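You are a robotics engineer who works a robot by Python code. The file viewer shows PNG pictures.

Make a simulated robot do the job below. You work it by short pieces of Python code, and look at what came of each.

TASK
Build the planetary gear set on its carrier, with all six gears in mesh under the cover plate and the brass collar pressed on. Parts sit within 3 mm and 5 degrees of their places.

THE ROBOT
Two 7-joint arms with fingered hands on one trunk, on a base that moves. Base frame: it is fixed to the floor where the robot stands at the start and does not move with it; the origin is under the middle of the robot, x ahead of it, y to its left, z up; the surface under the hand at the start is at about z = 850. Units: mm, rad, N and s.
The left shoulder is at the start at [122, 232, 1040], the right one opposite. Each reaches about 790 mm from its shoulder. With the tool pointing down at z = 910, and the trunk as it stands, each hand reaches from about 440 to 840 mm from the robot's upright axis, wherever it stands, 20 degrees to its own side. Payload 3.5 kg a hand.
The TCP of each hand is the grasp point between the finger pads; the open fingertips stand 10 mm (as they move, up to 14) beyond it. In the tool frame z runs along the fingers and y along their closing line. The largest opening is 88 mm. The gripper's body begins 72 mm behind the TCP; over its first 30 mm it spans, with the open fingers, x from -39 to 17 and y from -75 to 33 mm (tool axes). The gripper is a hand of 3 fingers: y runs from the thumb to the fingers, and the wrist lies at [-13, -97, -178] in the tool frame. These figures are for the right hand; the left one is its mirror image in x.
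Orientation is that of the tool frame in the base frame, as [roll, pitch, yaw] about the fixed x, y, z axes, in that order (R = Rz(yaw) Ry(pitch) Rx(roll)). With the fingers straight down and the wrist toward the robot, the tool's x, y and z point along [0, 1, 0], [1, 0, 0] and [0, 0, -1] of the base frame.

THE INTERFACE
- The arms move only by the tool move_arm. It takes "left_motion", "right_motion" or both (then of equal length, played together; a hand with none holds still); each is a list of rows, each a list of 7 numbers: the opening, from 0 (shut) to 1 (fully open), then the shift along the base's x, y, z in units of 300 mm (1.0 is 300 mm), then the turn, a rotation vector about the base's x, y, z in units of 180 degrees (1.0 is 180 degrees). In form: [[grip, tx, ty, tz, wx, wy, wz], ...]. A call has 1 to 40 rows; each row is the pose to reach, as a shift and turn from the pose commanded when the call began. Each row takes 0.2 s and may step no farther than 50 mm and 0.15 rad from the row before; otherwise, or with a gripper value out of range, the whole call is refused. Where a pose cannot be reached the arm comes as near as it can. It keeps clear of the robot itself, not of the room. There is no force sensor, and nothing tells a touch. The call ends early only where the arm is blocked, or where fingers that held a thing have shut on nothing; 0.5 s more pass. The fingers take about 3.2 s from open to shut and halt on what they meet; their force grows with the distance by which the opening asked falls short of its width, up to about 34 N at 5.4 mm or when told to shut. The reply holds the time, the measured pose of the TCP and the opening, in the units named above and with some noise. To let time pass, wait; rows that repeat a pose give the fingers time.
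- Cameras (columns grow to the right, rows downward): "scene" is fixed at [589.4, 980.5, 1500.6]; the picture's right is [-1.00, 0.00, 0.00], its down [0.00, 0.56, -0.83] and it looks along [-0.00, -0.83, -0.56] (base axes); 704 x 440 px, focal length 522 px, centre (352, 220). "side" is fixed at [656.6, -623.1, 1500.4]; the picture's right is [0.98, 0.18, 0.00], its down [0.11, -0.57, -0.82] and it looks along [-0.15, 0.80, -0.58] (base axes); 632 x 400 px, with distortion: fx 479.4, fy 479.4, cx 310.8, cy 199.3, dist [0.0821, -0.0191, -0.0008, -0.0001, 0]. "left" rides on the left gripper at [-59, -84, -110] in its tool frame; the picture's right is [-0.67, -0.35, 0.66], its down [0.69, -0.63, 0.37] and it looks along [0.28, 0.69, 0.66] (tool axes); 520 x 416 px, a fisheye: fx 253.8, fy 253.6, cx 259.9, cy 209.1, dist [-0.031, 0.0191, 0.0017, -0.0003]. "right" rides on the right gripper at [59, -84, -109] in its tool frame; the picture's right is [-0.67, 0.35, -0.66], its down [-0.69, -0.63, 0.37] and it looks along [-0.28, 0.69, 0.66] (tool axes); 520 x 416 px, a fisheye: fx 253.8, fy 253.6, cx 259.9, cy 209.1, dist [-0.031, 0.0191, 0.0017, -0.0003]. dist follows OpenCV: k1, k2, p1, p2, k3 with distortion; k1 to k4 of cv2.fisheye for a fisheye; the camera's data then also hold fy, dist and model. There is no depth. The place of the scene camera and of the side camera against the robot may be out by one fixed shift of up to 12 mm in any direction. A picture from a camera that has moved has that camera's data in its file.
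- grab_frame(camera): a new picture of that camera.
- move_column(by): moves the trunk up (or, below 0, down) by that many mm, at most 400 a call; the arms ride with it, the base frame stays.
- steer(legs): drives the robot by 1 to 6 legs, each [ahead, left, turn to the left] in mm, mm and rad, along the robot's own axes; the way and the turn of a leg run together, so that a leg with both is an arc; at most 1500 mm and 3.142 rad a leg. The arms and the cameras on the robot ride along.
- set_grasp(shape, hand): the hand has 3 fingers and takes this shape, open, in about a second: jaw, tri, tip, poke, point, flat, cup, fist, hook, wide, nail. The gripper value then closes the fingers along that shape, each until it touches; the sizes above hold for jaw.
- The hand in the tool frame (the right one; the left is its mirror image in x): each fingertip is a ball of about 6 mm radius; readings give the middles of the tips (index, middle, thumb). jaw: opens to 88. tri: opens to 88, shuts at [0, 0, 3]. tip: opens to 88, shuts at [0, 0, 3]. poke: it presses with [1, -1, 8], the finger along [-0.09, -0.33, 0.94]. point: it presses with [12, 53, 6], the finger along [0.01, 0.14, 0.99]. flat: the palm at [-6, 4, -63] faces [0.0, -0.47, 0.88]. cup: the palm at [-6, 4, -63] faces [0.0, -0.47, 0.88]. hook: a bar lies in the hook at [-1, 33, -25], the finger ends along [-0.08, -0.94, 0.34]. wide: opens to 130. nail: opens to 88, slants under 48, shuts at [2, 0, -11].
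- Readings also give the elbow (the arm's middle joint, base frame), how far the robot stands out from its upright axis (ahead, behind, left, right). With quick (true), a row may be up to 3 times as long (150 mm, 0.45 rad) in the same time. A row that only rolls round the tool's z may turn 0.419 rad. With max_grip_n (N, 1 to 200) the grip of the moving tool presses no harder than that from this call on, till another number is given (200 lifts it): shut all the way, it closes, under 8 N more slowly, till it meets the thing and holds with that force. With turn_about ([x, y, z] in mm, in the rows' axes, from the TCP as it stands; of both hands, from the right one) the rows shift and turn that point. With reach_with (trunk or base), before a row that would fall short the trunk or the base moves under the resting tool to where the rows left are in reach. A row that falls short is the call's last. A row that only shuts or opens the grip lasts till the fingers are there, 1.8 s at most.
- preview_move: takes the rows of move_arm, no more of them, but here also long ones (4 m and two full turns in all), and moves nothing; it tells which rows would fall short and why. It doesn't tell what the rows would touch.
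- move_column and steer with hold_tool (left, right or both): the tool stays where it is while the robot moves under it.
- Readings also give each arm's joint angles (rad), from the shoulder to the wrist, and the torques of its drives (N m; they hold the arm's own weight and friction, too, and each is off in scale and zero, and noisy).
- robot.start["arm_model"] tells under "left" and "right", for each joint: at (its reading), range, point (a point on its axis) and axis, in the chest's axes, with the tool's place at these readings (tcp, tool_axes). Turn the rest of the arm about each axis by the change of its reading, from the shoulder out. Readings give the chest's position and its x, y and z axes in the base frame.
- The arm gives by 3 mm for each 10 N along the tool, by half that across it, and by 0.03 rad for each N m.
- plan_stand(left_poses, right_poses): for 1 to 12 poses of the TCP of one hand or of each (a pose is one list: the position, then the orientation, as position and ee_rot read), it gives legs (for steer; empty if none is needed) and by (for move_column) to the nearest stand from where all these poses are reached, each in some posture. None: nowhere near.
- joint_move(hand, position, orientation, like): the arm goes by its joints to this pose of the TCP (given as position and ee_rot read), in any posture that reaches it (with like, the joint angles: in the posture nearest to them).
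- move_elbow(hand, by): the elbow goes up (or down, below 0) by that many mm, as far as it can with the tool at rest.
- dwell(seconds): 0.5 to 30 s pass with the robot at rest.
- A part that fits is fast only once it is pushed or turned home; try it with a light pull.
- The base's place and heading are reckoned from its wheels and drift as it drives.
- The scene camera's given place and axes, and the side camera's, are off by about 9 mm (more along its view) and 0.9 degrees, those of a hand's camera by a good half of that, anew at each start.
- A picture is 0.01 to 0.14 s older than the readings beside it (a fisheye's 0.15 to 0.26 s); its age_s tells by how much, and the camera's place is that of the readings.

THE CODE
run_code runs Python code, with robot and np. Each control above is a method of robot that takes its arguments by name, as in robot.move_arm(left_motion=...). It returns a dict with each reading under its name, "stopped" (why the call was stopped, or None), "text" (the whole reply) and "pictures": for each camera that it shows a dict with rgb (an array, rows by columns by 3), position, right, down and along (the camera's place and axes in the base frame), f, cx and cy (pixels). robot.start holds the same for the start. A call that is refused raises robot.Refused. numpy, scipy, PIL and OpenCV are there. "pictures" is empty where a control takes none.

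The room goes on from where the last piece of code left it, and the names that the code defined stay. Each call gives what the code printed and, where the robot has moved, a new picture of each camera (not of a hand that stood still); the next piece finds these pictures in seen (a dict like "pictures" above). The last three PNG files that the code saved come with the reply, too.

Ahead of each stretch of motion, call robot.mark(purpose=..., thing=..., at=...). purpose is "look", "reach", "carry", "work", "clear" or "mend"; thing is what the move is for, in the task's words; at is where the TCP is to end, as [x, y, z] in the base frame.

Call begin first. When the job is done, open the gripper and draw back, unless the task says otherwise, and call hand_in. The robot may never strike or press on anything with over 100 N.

Request:
begin()

```text
The code runs in /workdir/runs/start0.
t: 0.0
left_position: [389.0, 279.7, 1164.7]
left_ee_rot: [3.141, 0.002, 1.572]
left_gripper_width: 87.6
left_shape: jaw
left_fingertips: [[-3.7, 49.0, 2.4], [8.9, 49.6, 3.0], [0.2, -50.3, 0.7]]
left_joint angles: [2.11, 1.7, -0.682, 2.061, 2.819, -2.443, 1.908]
left_joint torques: [6.23, -0.22, 1.69, -4.24, -0.32, 0.01, 0.08]
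left_elbow: [208.8, 495.6, 1159.6]
right_position: [503.9, -62.1, 1198.8]
right_ee_rot: [-3.139, 0.0, 1.573]
right_gripper_width: 87.5
right_shape: jaw
right_fingertips: [[5.0, 49.2, 2.4], [-8.4, 49.7, 2.3], [0.3, -49.7, 0.6]]
right_joint angles: [2.714, 0.988, -1.518, 1.541, -1.967, 1.957, -2.655]
right_joint torques: [10.2, 1.39, 3.76, -3.02, -0.15, -0.39, -0.13]
right_elbow: [293.2, -322.8, 1274.5]
trunk travel left (down, up): [-117.0, 338.0]
robot x, y, heading: [1.0, -0.3, 0.002]
stands out: [568.0, 239.0, 565.0, 386.0]
chest position: [62.8, 0.7, 1028.6]
chest axes: [[0.9543, -0.0003, -0.299], [0.0, 1.0, -0.0009], [0.299, 0.0008, 0.9543]]
at 0 s; pictures: scene, right, left, side
```

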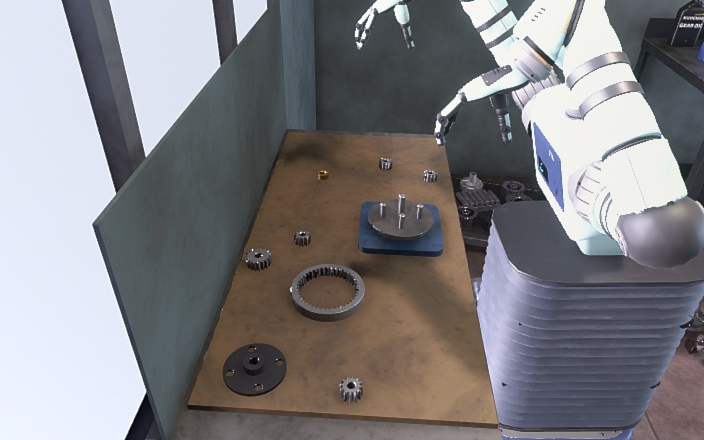

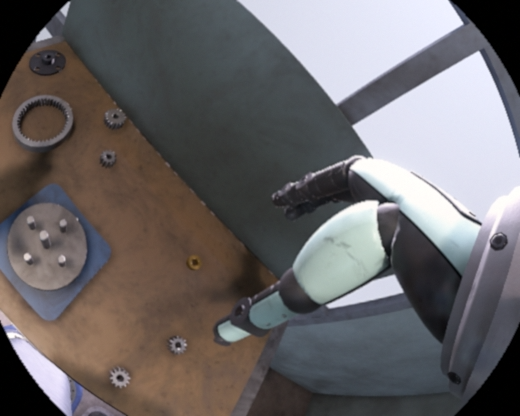

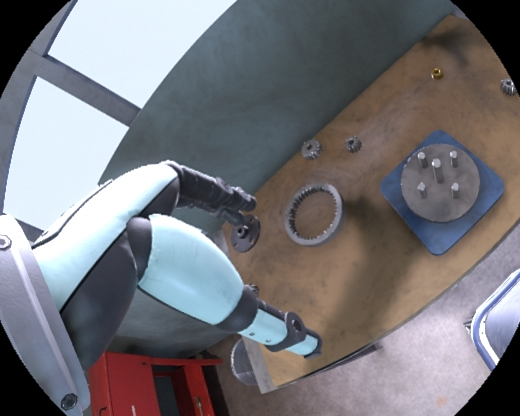

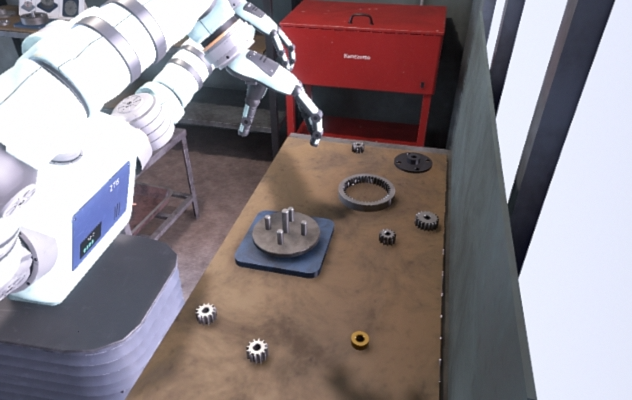

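```python
import cv2, json
from PIL import Image
S=robot.start
print(S.keys())
for k,v in S['pictures'].items():
    print(k,{a:b for a,b in v.items() if a!='rgb'})
print(json.dumps(S['arm_model']))
def crop(p,box,s,name):
    im=Image.fromarray(p['rgb']).crop(box)
    im=im.resize((im.width*s,im.height*s),Image.BICUBIC); im.save(name)
P0=S['pictures']
crop(P0['scene'],(190,130,480,420),4,'a.png')
crop(P0['side'],(170,125,460,385),4,'b.png')
crop(P0['left'],(220,50,520,310),4,'c.png')
```

```text
dict_keys(['stopped', 'text', 't', 'left_position', 'left_ee_rot', 'left_gripper_width', 'left_shape', 'left_fingertips', 'left_joint angles', 'left_joint torques', 'left_elbow', 'right_position', 'right_ee_rot', 'right_gripper_width', 'right_shape', 'right_fingertips', 'right_joint angles', 'right_joint torques', 'right_elbow', 'trunk travel left (down, up)', 'robot x, y, heading', 'stands out', 'chest position', 'chest axes', 'pictures', 'arm_model'])
scene {'position': array([ 589.4,  980.5, 1500.6]), 'right': array([-1.    ,  0.0024,  0.    ]), 'down': array([ 0.0014,  0.5647, -0.8253]), 'along': array([-0.002 , -0.8253, -0.5647]), 'f': 521.9, 'cx': 352.0, 'cy': 220.0, 'age_s': 0.09}
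right {'position': array([ 419.4,   -3.8, 1307.5]), 'right': array([ 0.3497, -0.6686,  0.6561]), 'down': array([-0.6291, -0.6866, -0.3644]), 'along': array([ 0.6942, -0.2853, -0.6608]), 'f': 253.8, 'cx': 259.9, 'cy': 209.1, 'fy': 253.6, 'dist': array([-0.031 ,  0.0191,  0.0017, -0.0003]), 'model': 'fisheye', 'age_s': 0.239}
left {'position': array([ 305.4,  220.7, 1276. ]), 'right': array([-0.3482, -0.6719, -0.6537]), 'down': array([-0.6302,  0.684 , -0.3673]), 'along': array([ 0.694 ,  0.2841, -0.6616]), 'f': 253.8, 'cx': 259.9, 'cy': 209.1, 'fy': 253.6, 'dist': array([-0.031 ,  0.0191,  0.0017, -0.0003]), 'model': 'fisheye', 'age_s': 0.166}
side {'position': array([ 656.6, -623.1, 1500.4]), 'right': array([0.9829, 0.1842, 0.    ]), 'down': array([ 0.106 , -0.5655, -0.8179]), 'along': array([-0.1506,  0.8039, -0.5753]), 'f': 479.4, 'cx': 310.8, 'cy': 199.3, 'fy': 479.4, 'dist': array([ 0.0821, -0.0191, -0.0008, -0.0001,  0.    ]), 'model': 'radial', 'age_s': 0.087}
{"left": {"at": [2.1101, 1.70047, -0.68242, 2.06141, 2.8194, -2.44259, 1.90834], "range": [[-1.15192, 2.96706], [-0.40143, 2.56563], [-2.56563, 2.56563], [0.03491, 2.51327], [-2.86234, 2.86234], [-2.86234, 2.86234], [-3.00197, 3.00197]], "point": [[35.9, 172.1, 0.5], [52.9, 230.6, 29.4], [65.9, 313.3, 63.4], [100.0, 494.9, 168.8], [109.9, 441.6, 248.0], [119.2, 290.2, 369.5], [164.1, 290.2, 337.6]], "axis": [[0.0013, -0.9551, -0.2963], [-0.5164, -0.2544, 0.8177], [-0.1438, -0.9155, -0.3757], [0.9808, -0.0814, -0.1771], [-0.0483, 0.7789, -0.6253], [-0.8815, 0.2859, -0.3757], [-0.8148, -0.0007, 0.5798]], "slides": [false, false, false, false, false, false, false], "tcp": [265.3, 277.6, 229.2], "tool_axes": [[-0.001, 1.0, -0.0001], [0.9534, 0.001, 0.3018], [0.3018, 0.0002, -0.9534]]}, "right": {"at": [2.71311, 0.98751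, -1.51809, 1.54095, -1.96716, 1.95651, -2.65517], "range": [[-1.15192, 2.96706], [-0.40143, 2.56563], [-2.56563, 2.56563], [0.03491, 2.51327], [-2.86234, 2.86234], [-2.86234, 2.86234], [-3.00197, 3.00197]], "point": [[36.0, -173.9, 0.2], [44.2, -230.1, 36.5], [72.9, -266.2, 114.2], [146.1, -323.9, 305.5], [175.5, -253.7, 363.9], [218.9, -78.5, 435.9], [263.7, -78.4, 404.0]], "axis": [[-0.0008, -0.9556, 0.2947], [0.9111, -0.1222, -0.3936], [0.318, -0.3992, 0.86], [-0.9236, 0.0742, 0.376], [0.2233, 0.9016, 0.3706], [0.1716, 0.7666, -0.6188], [0.8142, 0.0015, -0.5806]], "slides": [false, false, false, false, false, false, false], "tcp": [364.8, -65.5, 295.5], "tool_axes": [[-0.0007, 1.0, 0.0017], [0.9537, 0.0002, 0.3008], [0.3008, 0.0018, -0.9537]]}}
at 0 s; pictures: a.png, b.png, c.png
```

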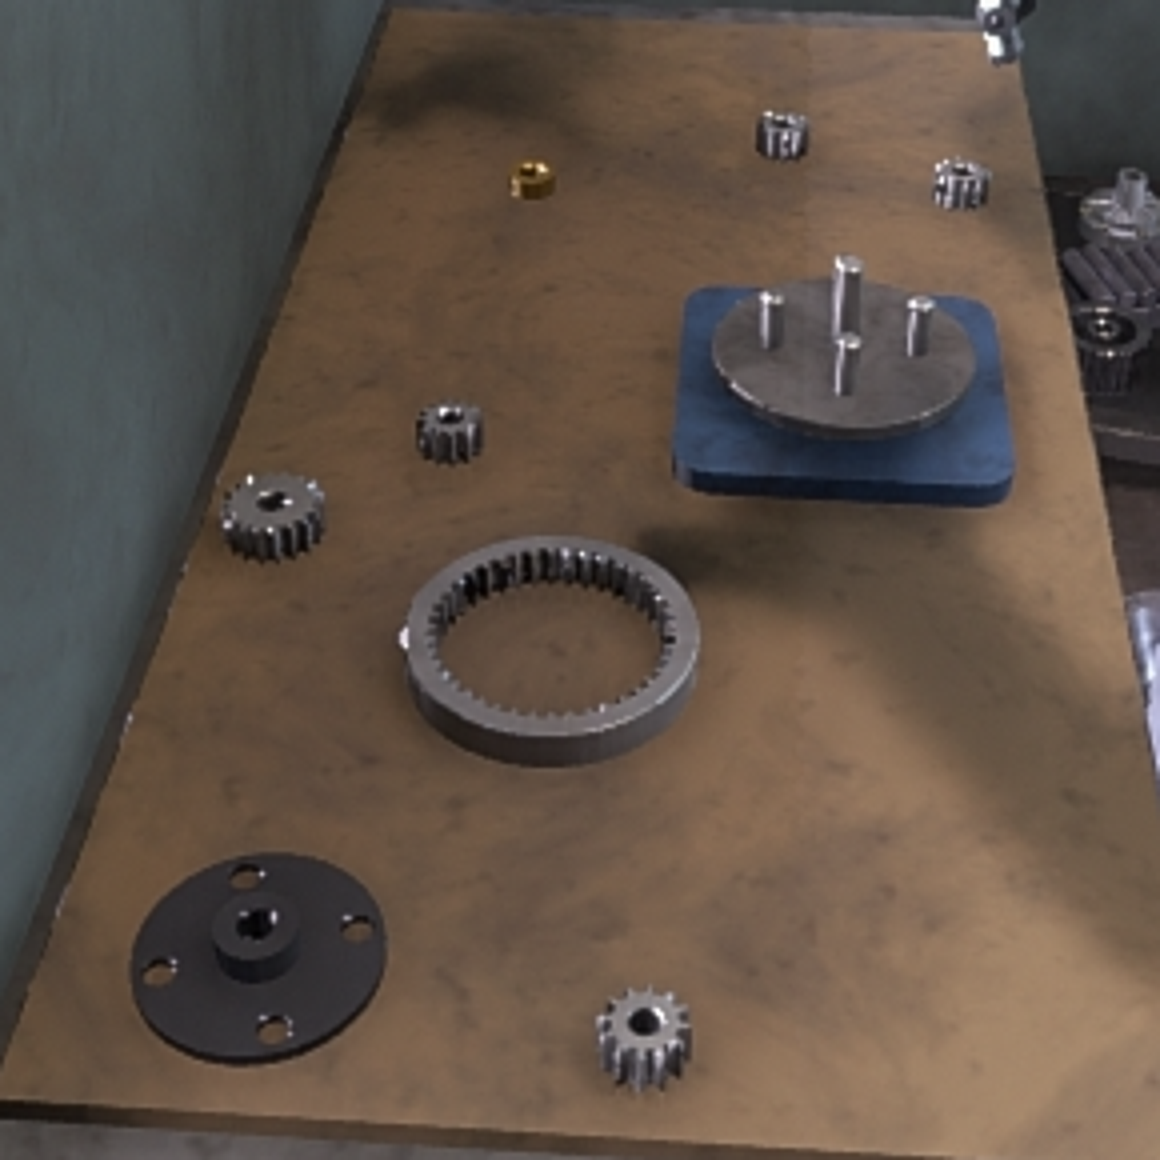

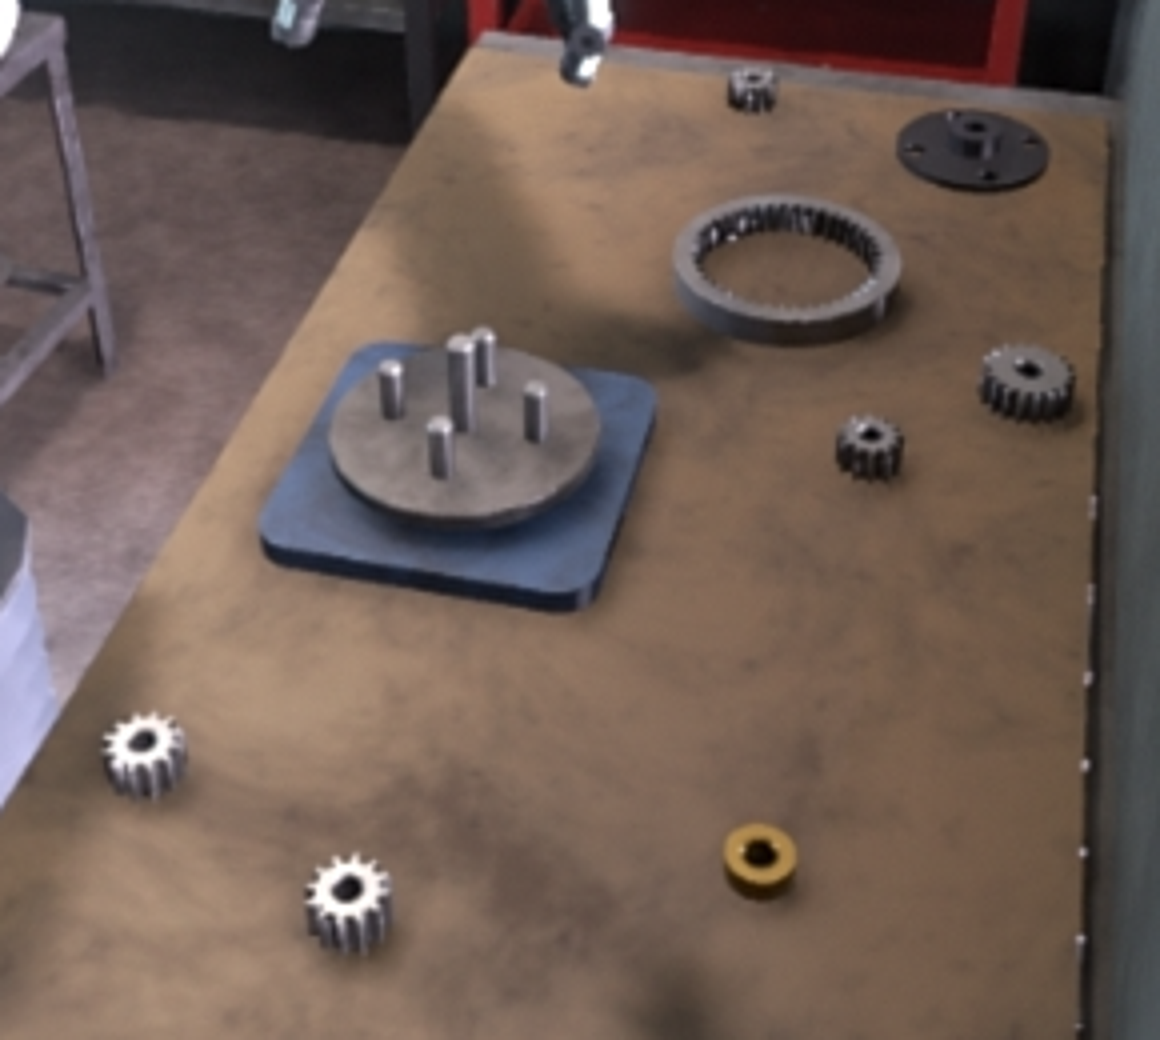

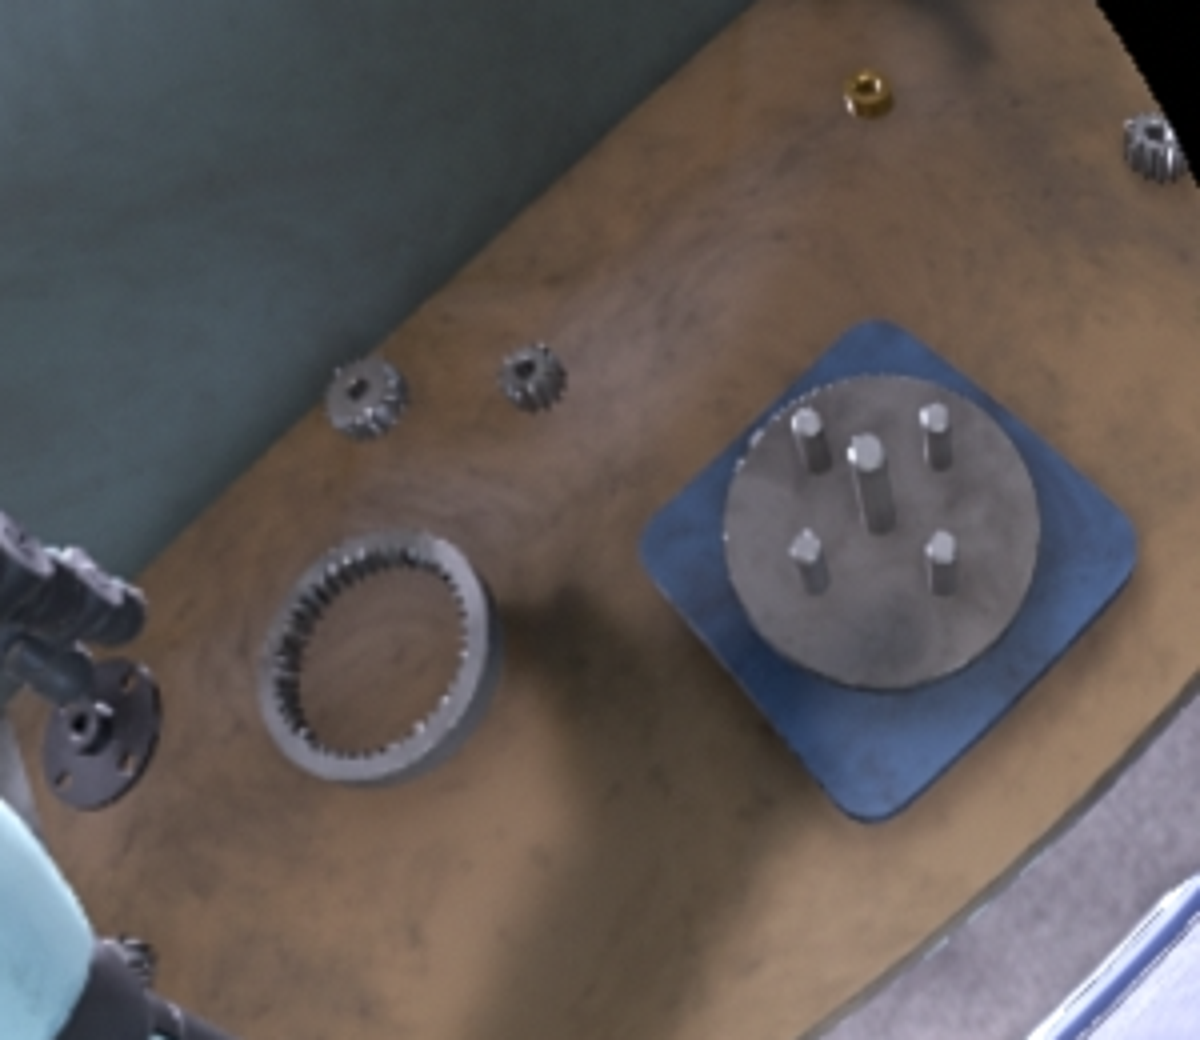

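```python
def avg(cam,n=8):
    ps=[];rs=[]
    for i in range(n):
        r=robot.grab_frame(camera=cam); ps.append(r['pictures'][cam]); rs.append(r)
    p=dict(ps[-1])
    p['rgbf']=np.mean([q['rgb'].astype(np.float32) for q in ps],0)
    p['rgb']=p['rgbf'].round().astype(np.uint8)
    for k in ['position','right','down','along']:
        p[k]=np.mean([q[k] for q in ps],0)
    p['sd']=np.std([q['position'] for q in ps],0)
    p['cam']=cam
    p['rs']=[{k:v for k,v in r.items() if k!='pictures'} for r in rs]
    return p
A0={c:avg(c) for c in ['scene','side','left','right']}
print(A0['left']['rs'][0], A0['left']['sd'],A0['left']['position'])
crop(A0['right'],(0,30,240,410),4,'a.png')
crop(A0['side'],(225,190,345,290),10,'b.png')
crop(A0['left'],(380,120,510,260),8,'c.png')
```

```text
{'stopped': None, 'text': 'taken', 'taken': ''} [5.68434189e-14 2.84217094e-14 0.00000000e+00] [ 305.4  220.7 1276. ]
at 0 s; pictures: a.png, b.png, c.png
```

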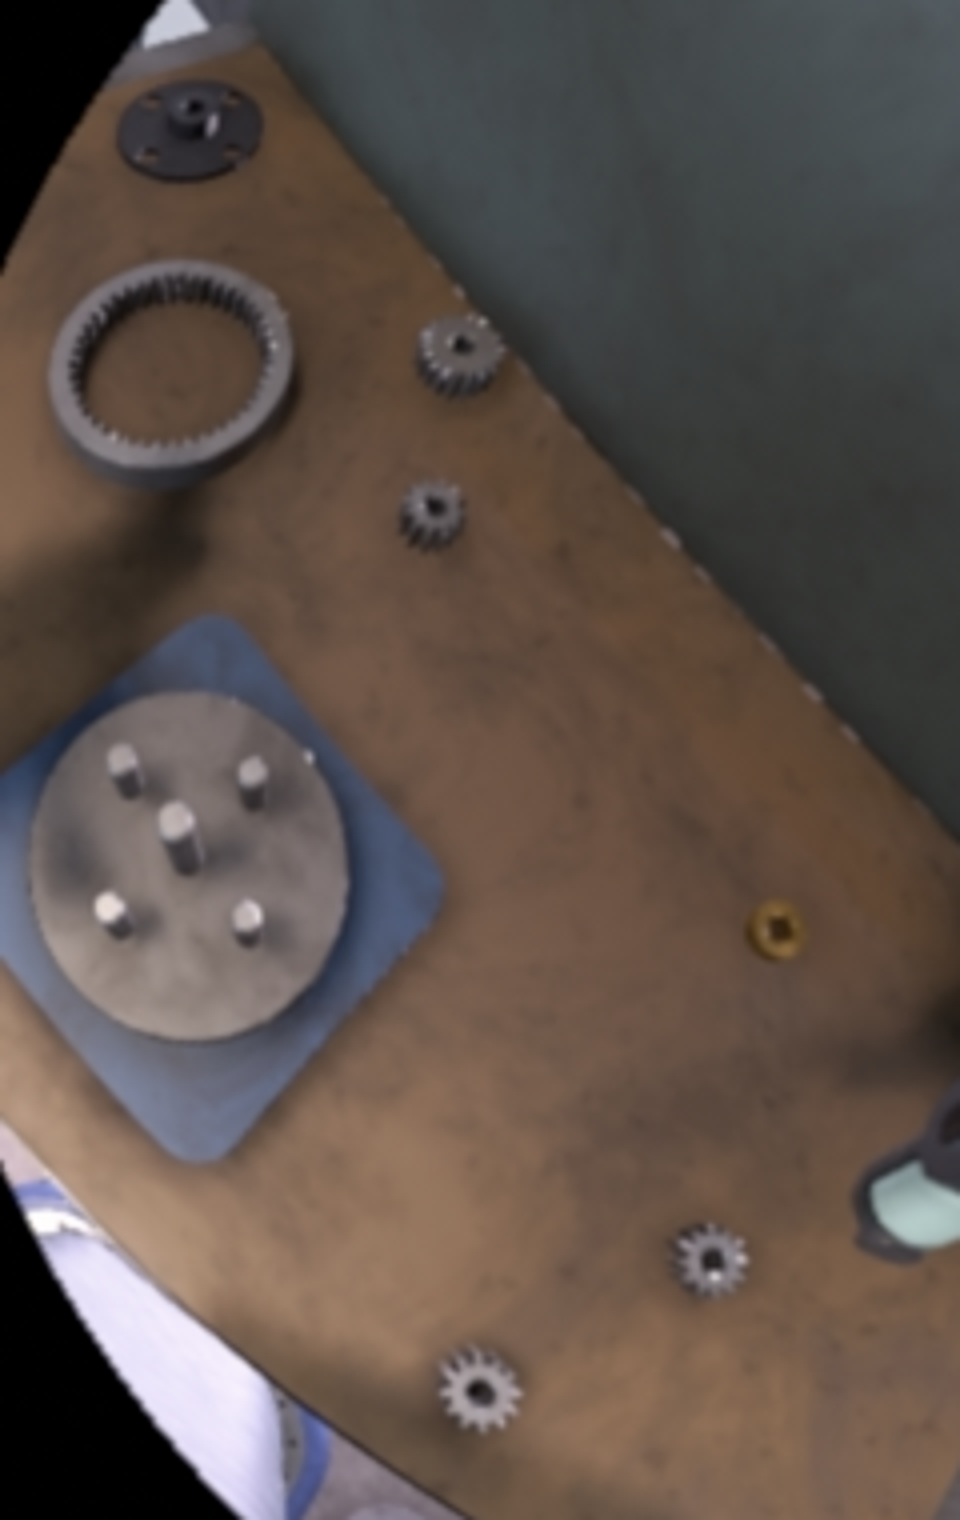

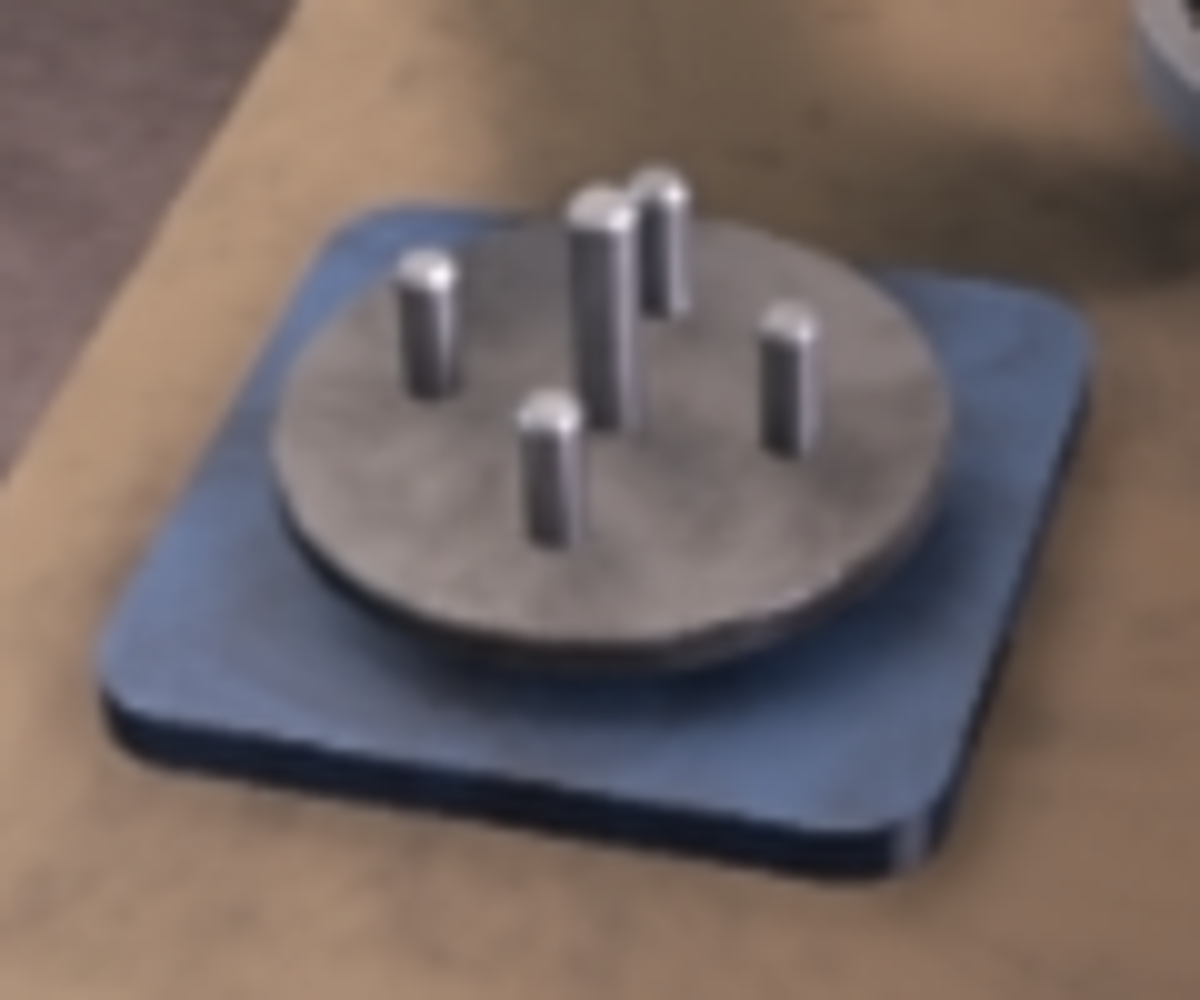

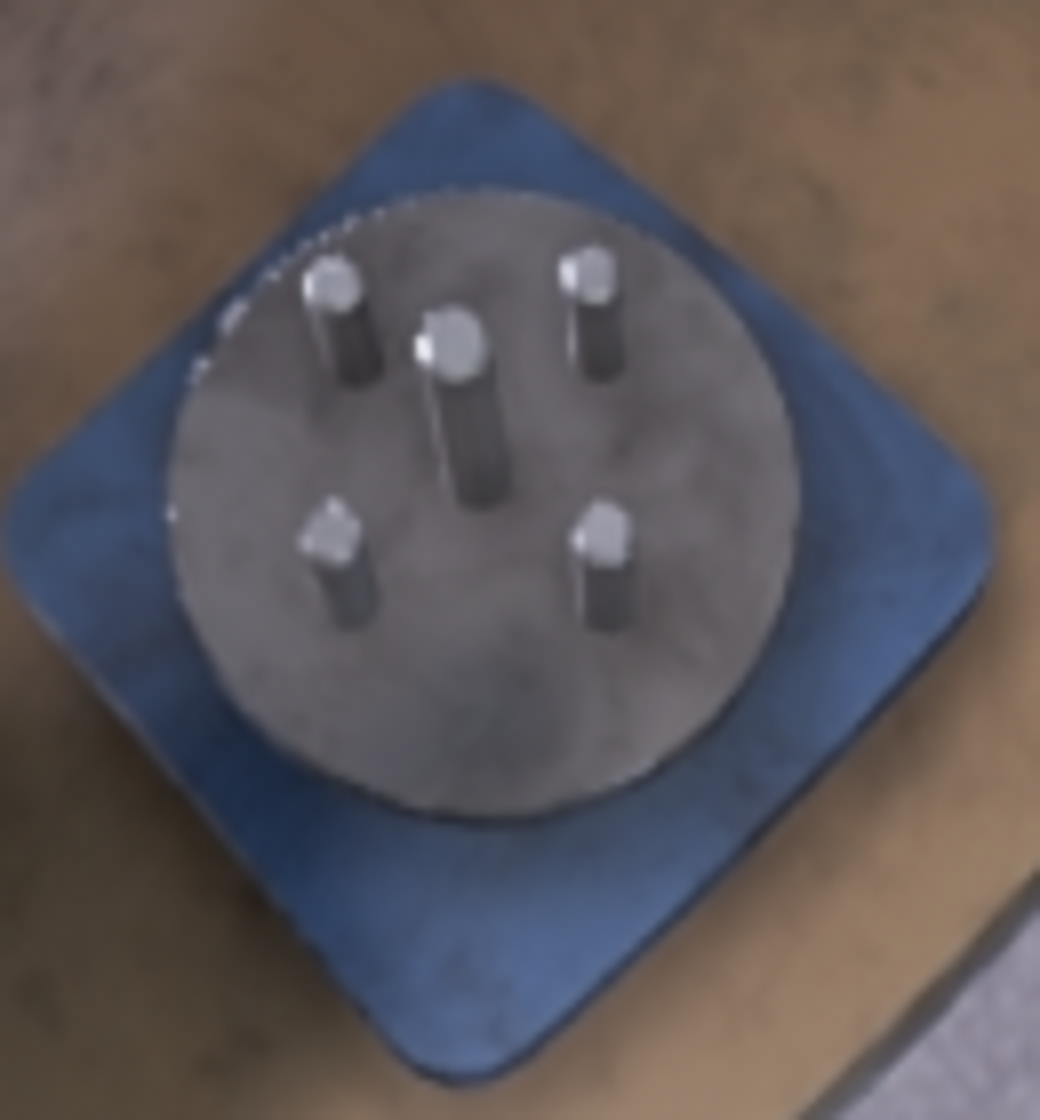

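```python
from scipy.spatial.transform import Rotation as Rot
from scipy.optimize import least_squares
np.set_printoptions(precision=2,suppress=True,linewidth=160)
def camR(p):
    R=np.stack([p['right'],p['down'],p['along']],1); U,_,Vt=np.linalg.svd(R); return U@Vt
def projc(p,Xc):
    Xc=np.asarray(Xc,float); x,y,z=Xc[...,0],Xc[...,1],Xc[...,2]
    m=p.get('model')
    if m=='fisheye':
        r=np.hypot(x,y)+1e-12; th=np.arctan2(r,z); k=p['dist']; t2=th*th
        td=th*(1+t2*(k[0]+t2*(k[1]+t2*(k[2]+t2*k[3])))); a=x/r*td; b=y/r*td
    else:
        a=x/z;b=y/z
        if m=='radial':
            k1,k2,p1,p2,k3=p['dist']; r2=a*a+b*b; g=1+r2*(k1+r2*(k2+r2*k3))
            a,b=a*g+2*p1*a*b+p2*(r2+2*a*a), b*g+p1*(r2+2*b*b)+2*p2*a*b
    return np.stack([p['f']*a+p['cx'],p.get('fy',p['f'])*b+p['cy']],-1)
def proj(p,X): return projc(p,(np.asarray(X,float)-p['position'])@camR(p))
def ray(p,uv):
    a=(uv[0]-p['cx'])/p['f']; b=(uv[1]-p['cy'])/p.get('fy',p['f'])
    if p.get('model')=='fisheye':
        td=np.hypot(a,b); th=td;k=p['dist']
        for i in range(30):
            t2=th*th; th=td/(1+t2*(k[0]+t2*(k[1]+t2*(k[2]+t2*k[3]))))
        d=np.array([a/td*np.sin(th),b/td*np.sin(th),np.cos(th)])
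    else:
        d=np.array([a,b,1.])
        for i in range(20):
            e=projc(p,d)-uv; d[:2]-=e/p['f']
    d=camR(p)@d; return d/np.linalg.norm(d)
def onz(p,uv,z):
    d=ray(p,np.array(uv,float)); return p['position']+d*(z-p['position'][2])/d[2]
def tri(obs):
    M=np.zeros((3,3));b=np.zeros(3)
    for p,uv in obs:
        d=ray(p,np.array(uv,float)); Q=np.eye(3)-np.outer(d,d); M+=Q;b+=Q@p['position']
    return np.linalg.solve(M,b)
def adj(p,c):
    q=dict(p);R=camR(p); q['position']=p['position']+R@c[:3]; R2=R@Rot.from_rotvec(c[3:]).as_matrix()
    q['right'],q['down'],q['along']=R2.T; return q
def U(o,s,X,Y): return np.array([o[0]+X/s,o[1]+Y/s])
sc=lambda X,Y:U((190,130),4,X,Y); sd=lambda X,Y:U((170,125),4,X,Y); lf=lambda X,Y:U((220,50),4,X,Y); rt=lambda X,Y:U((0,30),4,X,Y)
sd2=lambda X,Y:U((225,190),10,X,Y); lf2=lambda X,Y:U((380,120),8,X,Y)
OB={
'shaft':dict(scene=sc(848,263),side=sd2(603,207),left=lf2(455,343),right=rt(176,819)),
'pinF':dict(scene=sc(771,298),side=sd2(789,320),left=lf2(333,283),right=rt(253,771)),
'pinN':dict(scene=sc(921,303),side=sd2(427,268),left=lf2(603,533),right=rt(110,908)),
'pinL':dict(scene=sc(847,342),side=sd2(660,186),left=lf2(332,533),right=rt(122,758)),
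'pinR':dict(side=sd2(549,411),left=lf2(591,274),right=rt(247,915)),
'sun':dict(scene=sc(273,499),side=sd(1027,369),left=lf(358,388),right=rt(462,345)),
'g1':dict(scene=sc(449,416),side=sd(870,434),left=lf(525,369),right=rt(434,506)),
'g2':dict(scene=sc(644,1020),side=sd(753,78)),
'g3':dict(scene=sc(962,171),side=sd(143,741),right=rt(480,1391)),
'g4':dict(scene=sc(782,122),side=sd(348,888),left=lf(1154,131),right=rt(712,1261)),
'collar':dict(scene=sc(531,171),side=sd(760,852),left=lf(866,87),right=rt(779,929)),
'cover':dict(scene=sc(256,922),side=sd(975,128),left=lf(82,724),right=rt(193,106)),
}
names=list(OB); X0=np.array([tri([(A0[c],uv) for c,uv in OB[n].items()]) for n in names])
cams=['scene','side','left','right']
def res(v):
    C=v[:24].reshape(4,6);X=v[24:].reshape(-1,3);r=[]
    Q={c:adj(A0[c],C[i]) for i,c in enumerate(cams)}
    for n,x in zip(names,X):
        for c,uv in OB[n].items(): r+=list((proj(Q[c],x)-uv)/0.35)
    for i in range(4):
        r+=list(C[i,:3]/(8 if i<2 else 3))+list(C[i,3:]/(0.009 if i<2 else 0.005))
    zz=[X[names.index(n),2] for n in ['sun','g1','g2','g3','g4']]
    r+=list((zz-np.mean(zz))/0.3)
    return np.array(r)
s=least_squares(res,np.r_[np.zeros(24),X0.ravel()],x_scale='jac')
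C0=s.x[:24].reshape(4,6);X1=s.x[24:].reshape(-1,3)
print(s.cost);print(C0*[1,1,1,57,57,57])
for n,a,b in zip(names,X0,X1):print(n,a,b)
B0={c:adj(A0[c],C0[i]) for i,c in enumerate(cams)}
def ortho(p,c,half,res=0.15,z=None):
    # top view: up = +x, left = +y
    z=c[2] if z is None else z
    n=int(round(2*half/res)); t=(np.arange(n)+.5)*res-half
    Y,X=np.meshgrid(c[1]-t,c[0]-t)
    uv=proj(p,np.stack([X,Y,np.full_like(X,z)],-1)).astype(np.float32)-0.5
    return np.clip(cv2.remap(p.get('rgbf',p['rgb']).astype(np.float32),uv[...,0],uv[...,1],cv2.INTER_CUBIC),0,255).astype(np.uint8)
W=dict(zip(names,X1))
rows=[np.hstack([ortho(B0[c],W[n],30,0.25) for n in ['sun','g1','g2','g3','g4','collar']]) for c in cams]
Image.fromarray(np.vstack(rows)).save('a.png')
```

```text
17.269287220742918
[[13.35 -1.67 -3.25 -0.24  0.61 -0.8 ]
 [-7.21  2.25 -6.79  0.03 -0.12  0.33]
 [-1.49 -3.62  5.88 -0.29  0.14  0.03]
 [-1.37  1.85 -3.66 -0.01 -0.03  0.  ]]
shaft [471.78  92.25 949.19] [462.63  94.01 950.69]
pinF [509.53  90.2  927.66] [500.11  91.7  929.2 ]
pinN [434.02  94.56 927.75] [425.07  96.   929.08]
pinL [474.2  129.94 927.12] [464.98 131.21 928.91]
pinR [463.66  56.28 929.2 ] [460.29  56.61 929.38]
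sun [750.94 207.96 886.74] [740.01 207.82 886.56]
g1 [672.43 139.16 885.53] [661.77 139.84 886.39]
g2 [581.55 500.87 889.21] [565.05 502.57 886.36]
g3 [ 386.71 -117.19  888.85] [ 372.48 -117.83  886.32]
g4 [ 486.66 -176.12  887.69] [ 477.66 -175.15  886.49]
collar [ 642.01 -125.11  879.53] [ 632.42 -123.35  878.52]
cover [720.44 461.9  885.48] [709.89 459.6  885.91]
at 0 s; pictures: a.png
```

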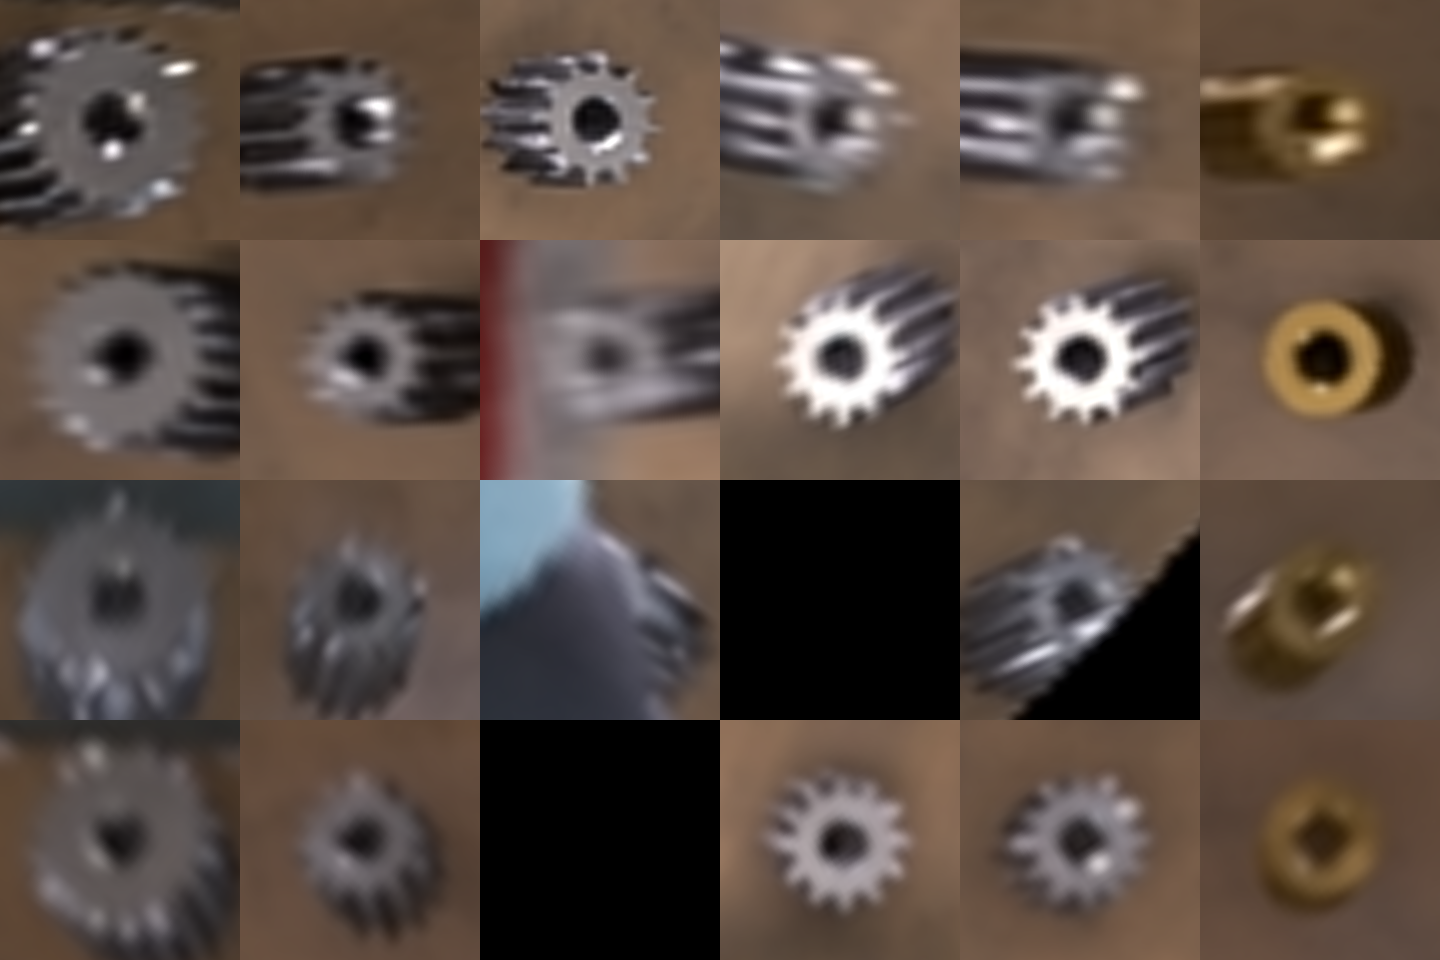

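```python
# ring outer top edge
def circfit(obs,x0):
    def r(v): return [np.linalg.norm(onz(p,uv,v[2])[:2]-v[:2])-v[3] for p,uv in obs]
    s=least_squares(r,x0); return s.x,np.abs(s.fun).max()
ring=[(B0['scene'],sc(*q)) for q in [(555,535),(699,635),(552,731),(407,635)]]+[(B0['side'],sd(*q)) for q in [(788,196),(901,262),(788,320),(675,258)]]+[(B0['right'],rt(*q)) for q in [(180,261),(293,350),(150,468),(50,375)]]
print('ring',circfit(ring,[620,280,886,65]))
car=[(B0['left'],lf2(*q)) for q in [(480,187),(800,490),(490,815),(168,500)]]+[(B0['side'],sd2(*q)) for q in [(273,440),(951,420),(600,641),(750,228)]]+[(B0['right'],rt(*q)) for q in [(190,690),(348,870),(195,1038),(31,865)]]
print('car',circfit(car,[462,94,900,68]))
cov=[(B0['scene'],sc(*q)) for q in [(265,852),(387,950),(255,1058),(131,965)]]+[(B0['side'],sd(*q)) for q in [(897,150),(1049,153),(975,187),(970,110)]]
print('cov',circfit(cov,[710,460,870,48]))
print('corner',tri([(B0['scene'],sc(0,1100)),(B0['side'],sd(1110,117))]))
for z in [866]:
    for q in [(1110,117),(1095,500),(1082,945),(475,48),(0,810)]: print(onz(B0['side'],sd(*q),z))
    for q in [(0,1100),(390,12),(1020,35),(1160,850)]: print(onz(B0['scene'],sc(*q),z))
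# wall top
for uv in [(97,223),(270,8)]:
    d=ray(B0['scene'],np.array(uv,float)); p=B0['scene']['position']; print('wall',p+d*(800-p[0])/d[0],p+d*(760-p[0])/d[0])
for uv in [(540,390),(487,70)]:
    d=ray(B0['side'],np.array(uv,float)); p=B0['side']['position']; print('wall s',p+d*(1150-p[2])/d[2])
rc=circfit(ring,[620,280,886,65])[0]
rows=[np.hstack([ortho(B0[c],w,75,0.4) for c in cams]) for w in [rc[:3],[710,459.6,870],[462.6,94,901]]]
Image.fromarray(np.vstack(rows)).save('a.png')
```

```text
ring (array([605.43, 294.53, 885.95,  64.28]), np.float64(1.3001216950526882))
car (array([462.65,  93.79, 899.14,  67.63]), np.float64(1.214523246827099))
cov (array([709.66, 460.61, 871.44,  48.17]), np.float64(0.7774234297154266))
corner [795.53 522.71 865.93]
[798.69 524.37 866.  ]
[774.35 132.21 866.  ]
[ 758.01 -133.65  866.  ]
[364.31 549.24 866.  ]
[ 318.97 -146.54  866.  ]
[792.22 523.3  866.  ]
[ 742.43 -369.92  866.  ]
[ 300.2  -347.63  866.  ]
[356.22 401.86 866.  ]
wall [ 800.    595.68 1230.17] [ 760.    664.73 1279.05]
wall [ 800.   -597.03 1149.46] [ 760.   -314.94 1212.75]
wall s [ 786.24 -367.5  1150.  ]
wall s [ 823.43  367.61 1150.  ]
at 0 s; pictures: a.png
```

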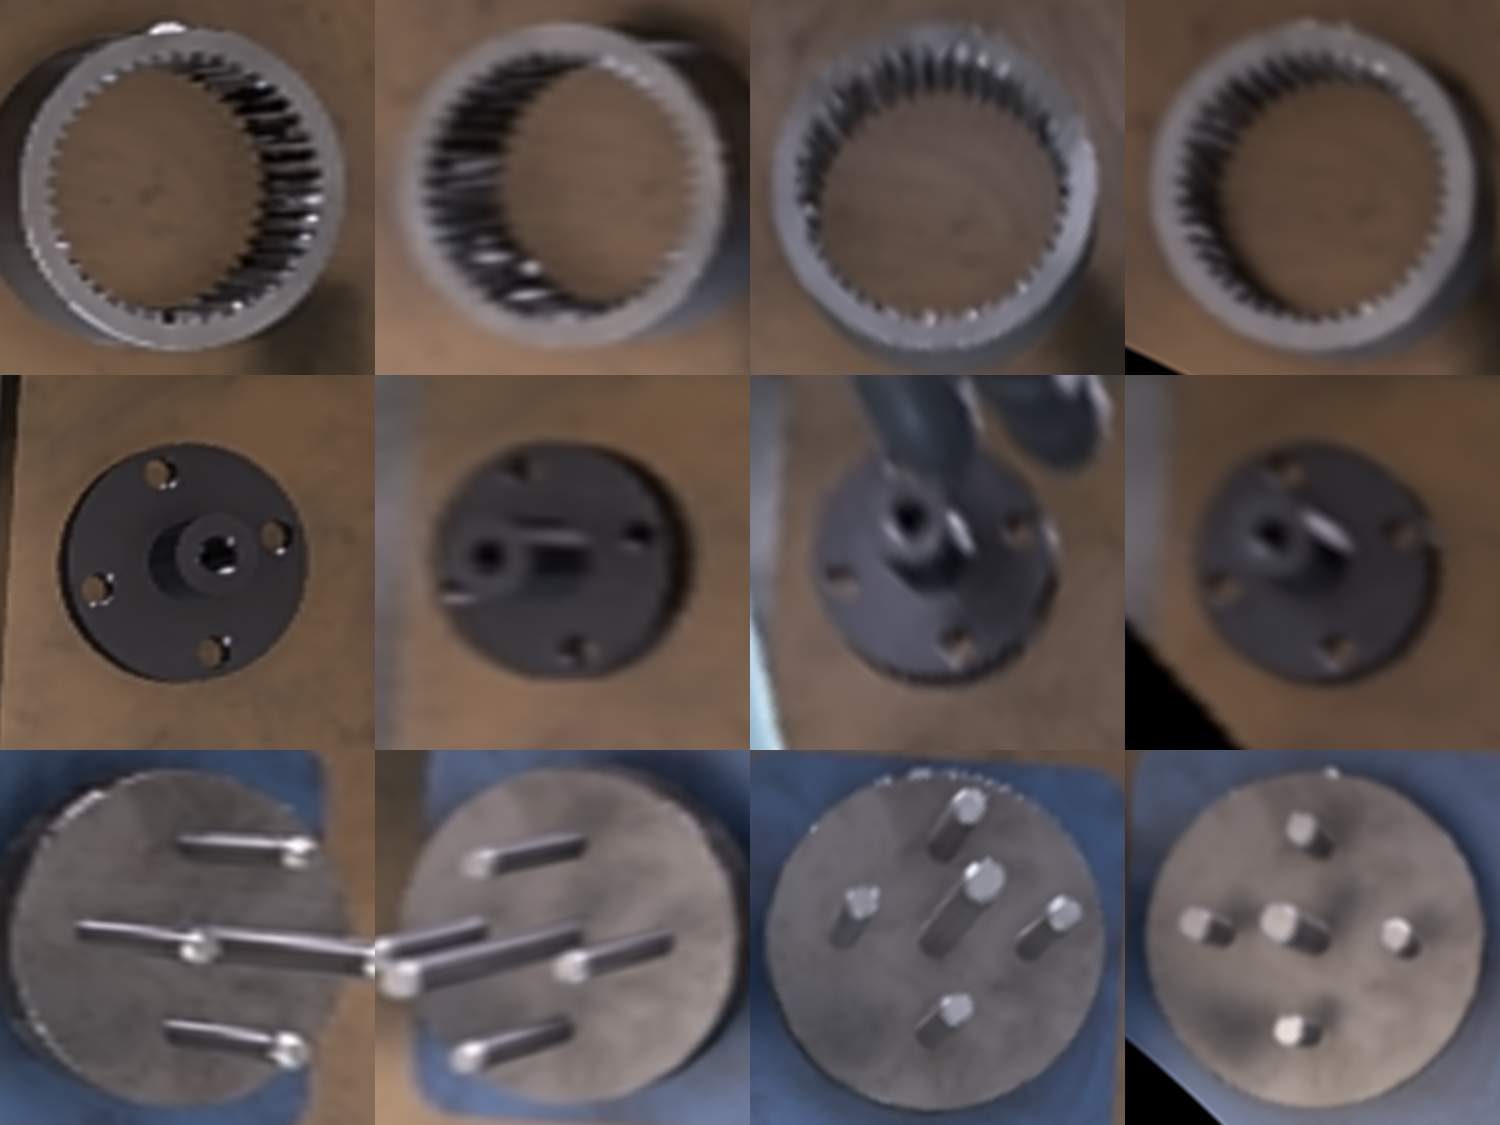

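```python
R00=np.array([[0,1,0],[1,0,0],[0,0,-1.]]).T
def Rz(d): return Rot.from_euler('z',d,degrees=True).as_matrix()
def RT(psi,ty=0,tx=0):
    return Rz(psi)@R00@Rot.from_euler('y',ty,degrees=True).as_matrix()@Rot.from_euler('x',tx,degrees=True).as_matrix()
def Rrpy(e): return Rot.from_euler('xyz',e).as_matrix()
CMD={h:dict(p=np.array(S[h+'_position'],float),R=R00.copy(),g=1.0) for h in ['left','right']}
def row(h,p,R,g):
    c=CMD[h]; return [float(g)]+list(map(float,(np.array(p)-c['p'])/300))+list(map(float,Rot.from_matrix(R@c['R'].T).as_rotvec()/np.pi))
def prev(h,poses):
    try:
        r=robot.preview_move(**{h+'_motion':[row(h,p,R,CMD[h]['g']) for p,R in poses]})
        return r['text']
    except robot.Refused as e: return 'REF '+str(e)
def tst(h,n,p,psi,ty=0):
    p=np.array(p,float); print(h,n,psi,ty,'->',prev(h,[(p+[0,0,90],RT(psi,ty)),(p,RT(psi,ty))]))
for psi in [-60,-75,-90]:
    tst('left','sun',[740,208,880],psi); tst('left','shaft',[462,94,913],psi)
for psi in [0,30,-30]:
    tst('left','cover',[710,460,882],psi); tst('left','pinL',[465,131,913],psi)
for psi in [0,30,60,90]:
    tst('right','g3',[372,-118,880],psi); tst('right','pinR',[460,56,913],psi); tst('right','pinN',[425,96,913],psi)
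crop(A0['scene'],(80,190,300,440),5,'a.png')
```

```text
left sun -60 0 -> left hand would fall short: row 1 (row 1: the arm is stretched; short by 4.0 mm and 0.017 rad; another posture of the arm reaches the last pose; with reach_with the robot looks for a place from which the rows are in reach)
left fingertips at the last pose, as now bent (base frame): [[759.0, 162.0, 880.0], [771.0, 168.0, 879.0], [714.0, 250.0, 881.0]]
left shaft -60 0 -> every row is in reach
left fingertips at the last pose, as now bent (base frame): [[481.0, 48.0, 913.0], [493.0, 54.0, 912.0], [436.0, 136.0, 914.0]]
left sun -75 0 -> left hand would fall short: row 1, 2 (row 1: the arm is stretched; short by 28.0 mm and 0.087 rad; the last pose is in reach with the trunk moved by -50.0 mm; with reach_with the robot looks for a place from which the rows are in reach)
left fingertips at the last pose, as now bent (base frame): [[747.0, 158.0, 880.0], [760.0, 161.0, 879.0], [726.0, 255.0, 881.0]]
left shaft -75 0 -> every row is in reach
left fingertips at the last pose, as now bent (base frame): [[469.0, 44.0, 913.0], [482.0, 47.0, 912.0], [448.0, 141.0, 914.0]]
left sun -90 0 -> left hand would fall short: row 1, 2 (row 1: the arm is stretched; short by 48.0 mm and 0.175 rad; no clear posture reaches the last pose from here; it does with the base 100.0 mm ahead and 0.0 to the left; it does with the tool turned by [0.0, -0.524, 0.0] rad about the base axes; with reach_with the robot looks for a place from which the rows are in reach)
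left fingertips at the last pose, as now bent (base frame): [[734.0, 158.0, 880.0], [748.0, 157.0, 879.0], [739.0, 257.0, 881.0]]
left shaft -90 0 -> every row is in reach
left fingertips at the last pose, as now bent (base frame): [[456.0, 44.0, 913.0], [470.0, 43.0, 912.0], [461.0, 143.0, 914.0]]
left cover 0 0 -> every row is in reach
left fingertips at the last pose, as now bent (base frame): [[758.0, 454.0, 882.0], [759.0, 468.0, 881.0], [659.0, 459.0, 883.0]]
left pinL 0 0 -> every row is in reach
left fingertips at the last pose, as now bent (base frame): [[513.0, 125.0, 913.0], [514.0, 139.0, 912.0], [414.0, 130.0, 914.0]]
left cover 30 0 -> every row is in reach
left fingertips at the last pose, as now bent (base frame): [[754.0, 479.0, 882.0], [747.0, 492.0, 881.0], [665.0, 434.0, 883.0]]
left pinL 30 0 -> every row is in reach
left fingertips at the last pose, as now bent (base frame): [[509.0, 150.0, 913.0], [502.0, 163.0, 912.0], [420.0, 105.0, 914.0]]
left cover -30 0 -> left hand would fall short: row 1 (row 1: the arm is stretched; short by 6.0 mm and 0.0 rad; another posture of the arm reaches the last pose; with reach_with the robot looks for a place from which the rows are in reach)
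left fingertips at the last pose, as now bent (base frame): [[749.0, 430.0, 882.0], [756.0, 442.0, 881.0], [665.0, 484.0, 883.0]]
left pinL -30 0 -> every row is in reach
left fingertips at the last pose, as now bent (base frame): [[504.0, 101.0, 913.0], [511.0, 113.0, 912.0], [420.0, 155.0, 914.0]]
right g3 0 0 -> right hand would fall short: row 1, 2 (row 1: joint 4 at its end (1 is at the shoulder); short by 33.0 mm and 0.0 rad; the last pose is in reach with the trunk moved by -100.0 mm; with reach_with the robot looks for a place from which the rows are in reach)
right fingertips at the last pose, as now bent (base frame): [[420.0, -115.0, 879.0], [421.0, -129.0, 878.0], [321.0, -120.0, 880.0]]
right pinR 0 0 -> every row is in reach
right fingertips at the last pose, as now bent (base frame): [[508.0, 59.0, 912.0], [509.0, 45.0, 911.0], [409.0, 54.0, 913.0]]
right pinN 0 0 -> every row is in reach
right fingertips at the last pose, as now bent (base frame): [[473.0, 99.0, 912.0], [474.0, 85.0, 911.0], [374.0, 94.0, 913.0]]
right g3 30 0 -> right hand would fall short: row 1, 2 (row 1: joint 4 at its end (1 is at the shoulder); short by 31.0 mm and 0.052 rad; the last pose is in reach with the trunk moved by 50.0 mm; with reach_with the robot looks for a place from which the rows are in reach)
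right fingertips at the last pose, as now bent (base frame): [[411.0, -92.0, 879.0], [418.0, -103.0, 878.0], [327.0, -145.0, 880.0]]
right pinR 30 0 -> every row is in reach
right fingertips at the last pose, as now bent (base frame): [[499.0, 82.0, 912.0], [506.0, 71.0, 911.0], [415.0, 29.0, 913.0]]
right pinN 30 0 -> every row is in reach
right fingertips at the last pose, as now bent (base frame): [[464.0, 122.0, 912.0], [471.0, 111.0, 911.0], [380.0, 69.0, 913.0]]
right g3 60 0 -> right hand would fall short: row 2 (row 2: joint 4, 7 at its end (1 is at the shoulder); short by 80.0 mm and 0.017 rad; another posture of the arm reaches the last pose; with reach_with the robot looks for a place from which the rows are in reach)
right fingertips at the last pose, as now bent (base frame): [[391.0, -75.0, 879.0], [403.0, -82.0, 878.0], [346.0, -164.0, 880.0]]
right pinR 60 0 -> every row is in reach
right fingertips at the last pose, as now bent (base frame): [[479.0, 99.0, 912.0], [491.0, 92.0, 911.0], [434.0, 10.0, 913.0]]
right pinN 60 0 -> every row is in reach
right fingertips at the last pose, as now bent (base frame): [[444.0, 139.0, 912.0], [456.0, 132.0, 911.0], [399.0, 50.0, 913.0]]
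right g3 90 0 -> right hand would fall short: row 1, 2 (row 1: joint 7 at its end (1 is at the shoulder); short by 122.0 mm and 0.733 rad; another posture of the arm reaches the last pose; with reach_with the robot looks for a place from which the rows are in reach)
right fingertips at the last pose, as now bent (base frame): [[366.0, -71.0, 879.0], [380.0, -70.0, 878.0], [371.0, -170.0, 880.0]]
right pinR 90 0 -> right hand would fall short: row 1, 2 (row 1: joint 7 at its end (1 is at the shoulder); short by 98.0 mm and 0.663 rad; another posture of the arm reaches the last pose; with reach_with the robot looks for a place from which the rows are in reach)
right fingertips at the last pose, as now bent (base frame): [[454.0, 103.0, 912.0], [468.0, 104.0, 911.0], [459.0, 4.0, 913.0]]
right pinN 90 0 -> right hand would fall short: row 1, 2 (row 1: joint 7 at its end (1 is at the shoulder); short by 88.0 mm and 0.541 rad; another posture of the arm reaches the last pose; with reach_with the robot looks for a place from which the rows are in reach)
right fingertips at the last pose, as now bent (base frame): [[419.0, 143.0, 912.0], [433.0, 144.0, 911.0], [424.0, 44.0, 913.0]]
at 0 s; pictures: scene, side, a.png
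```

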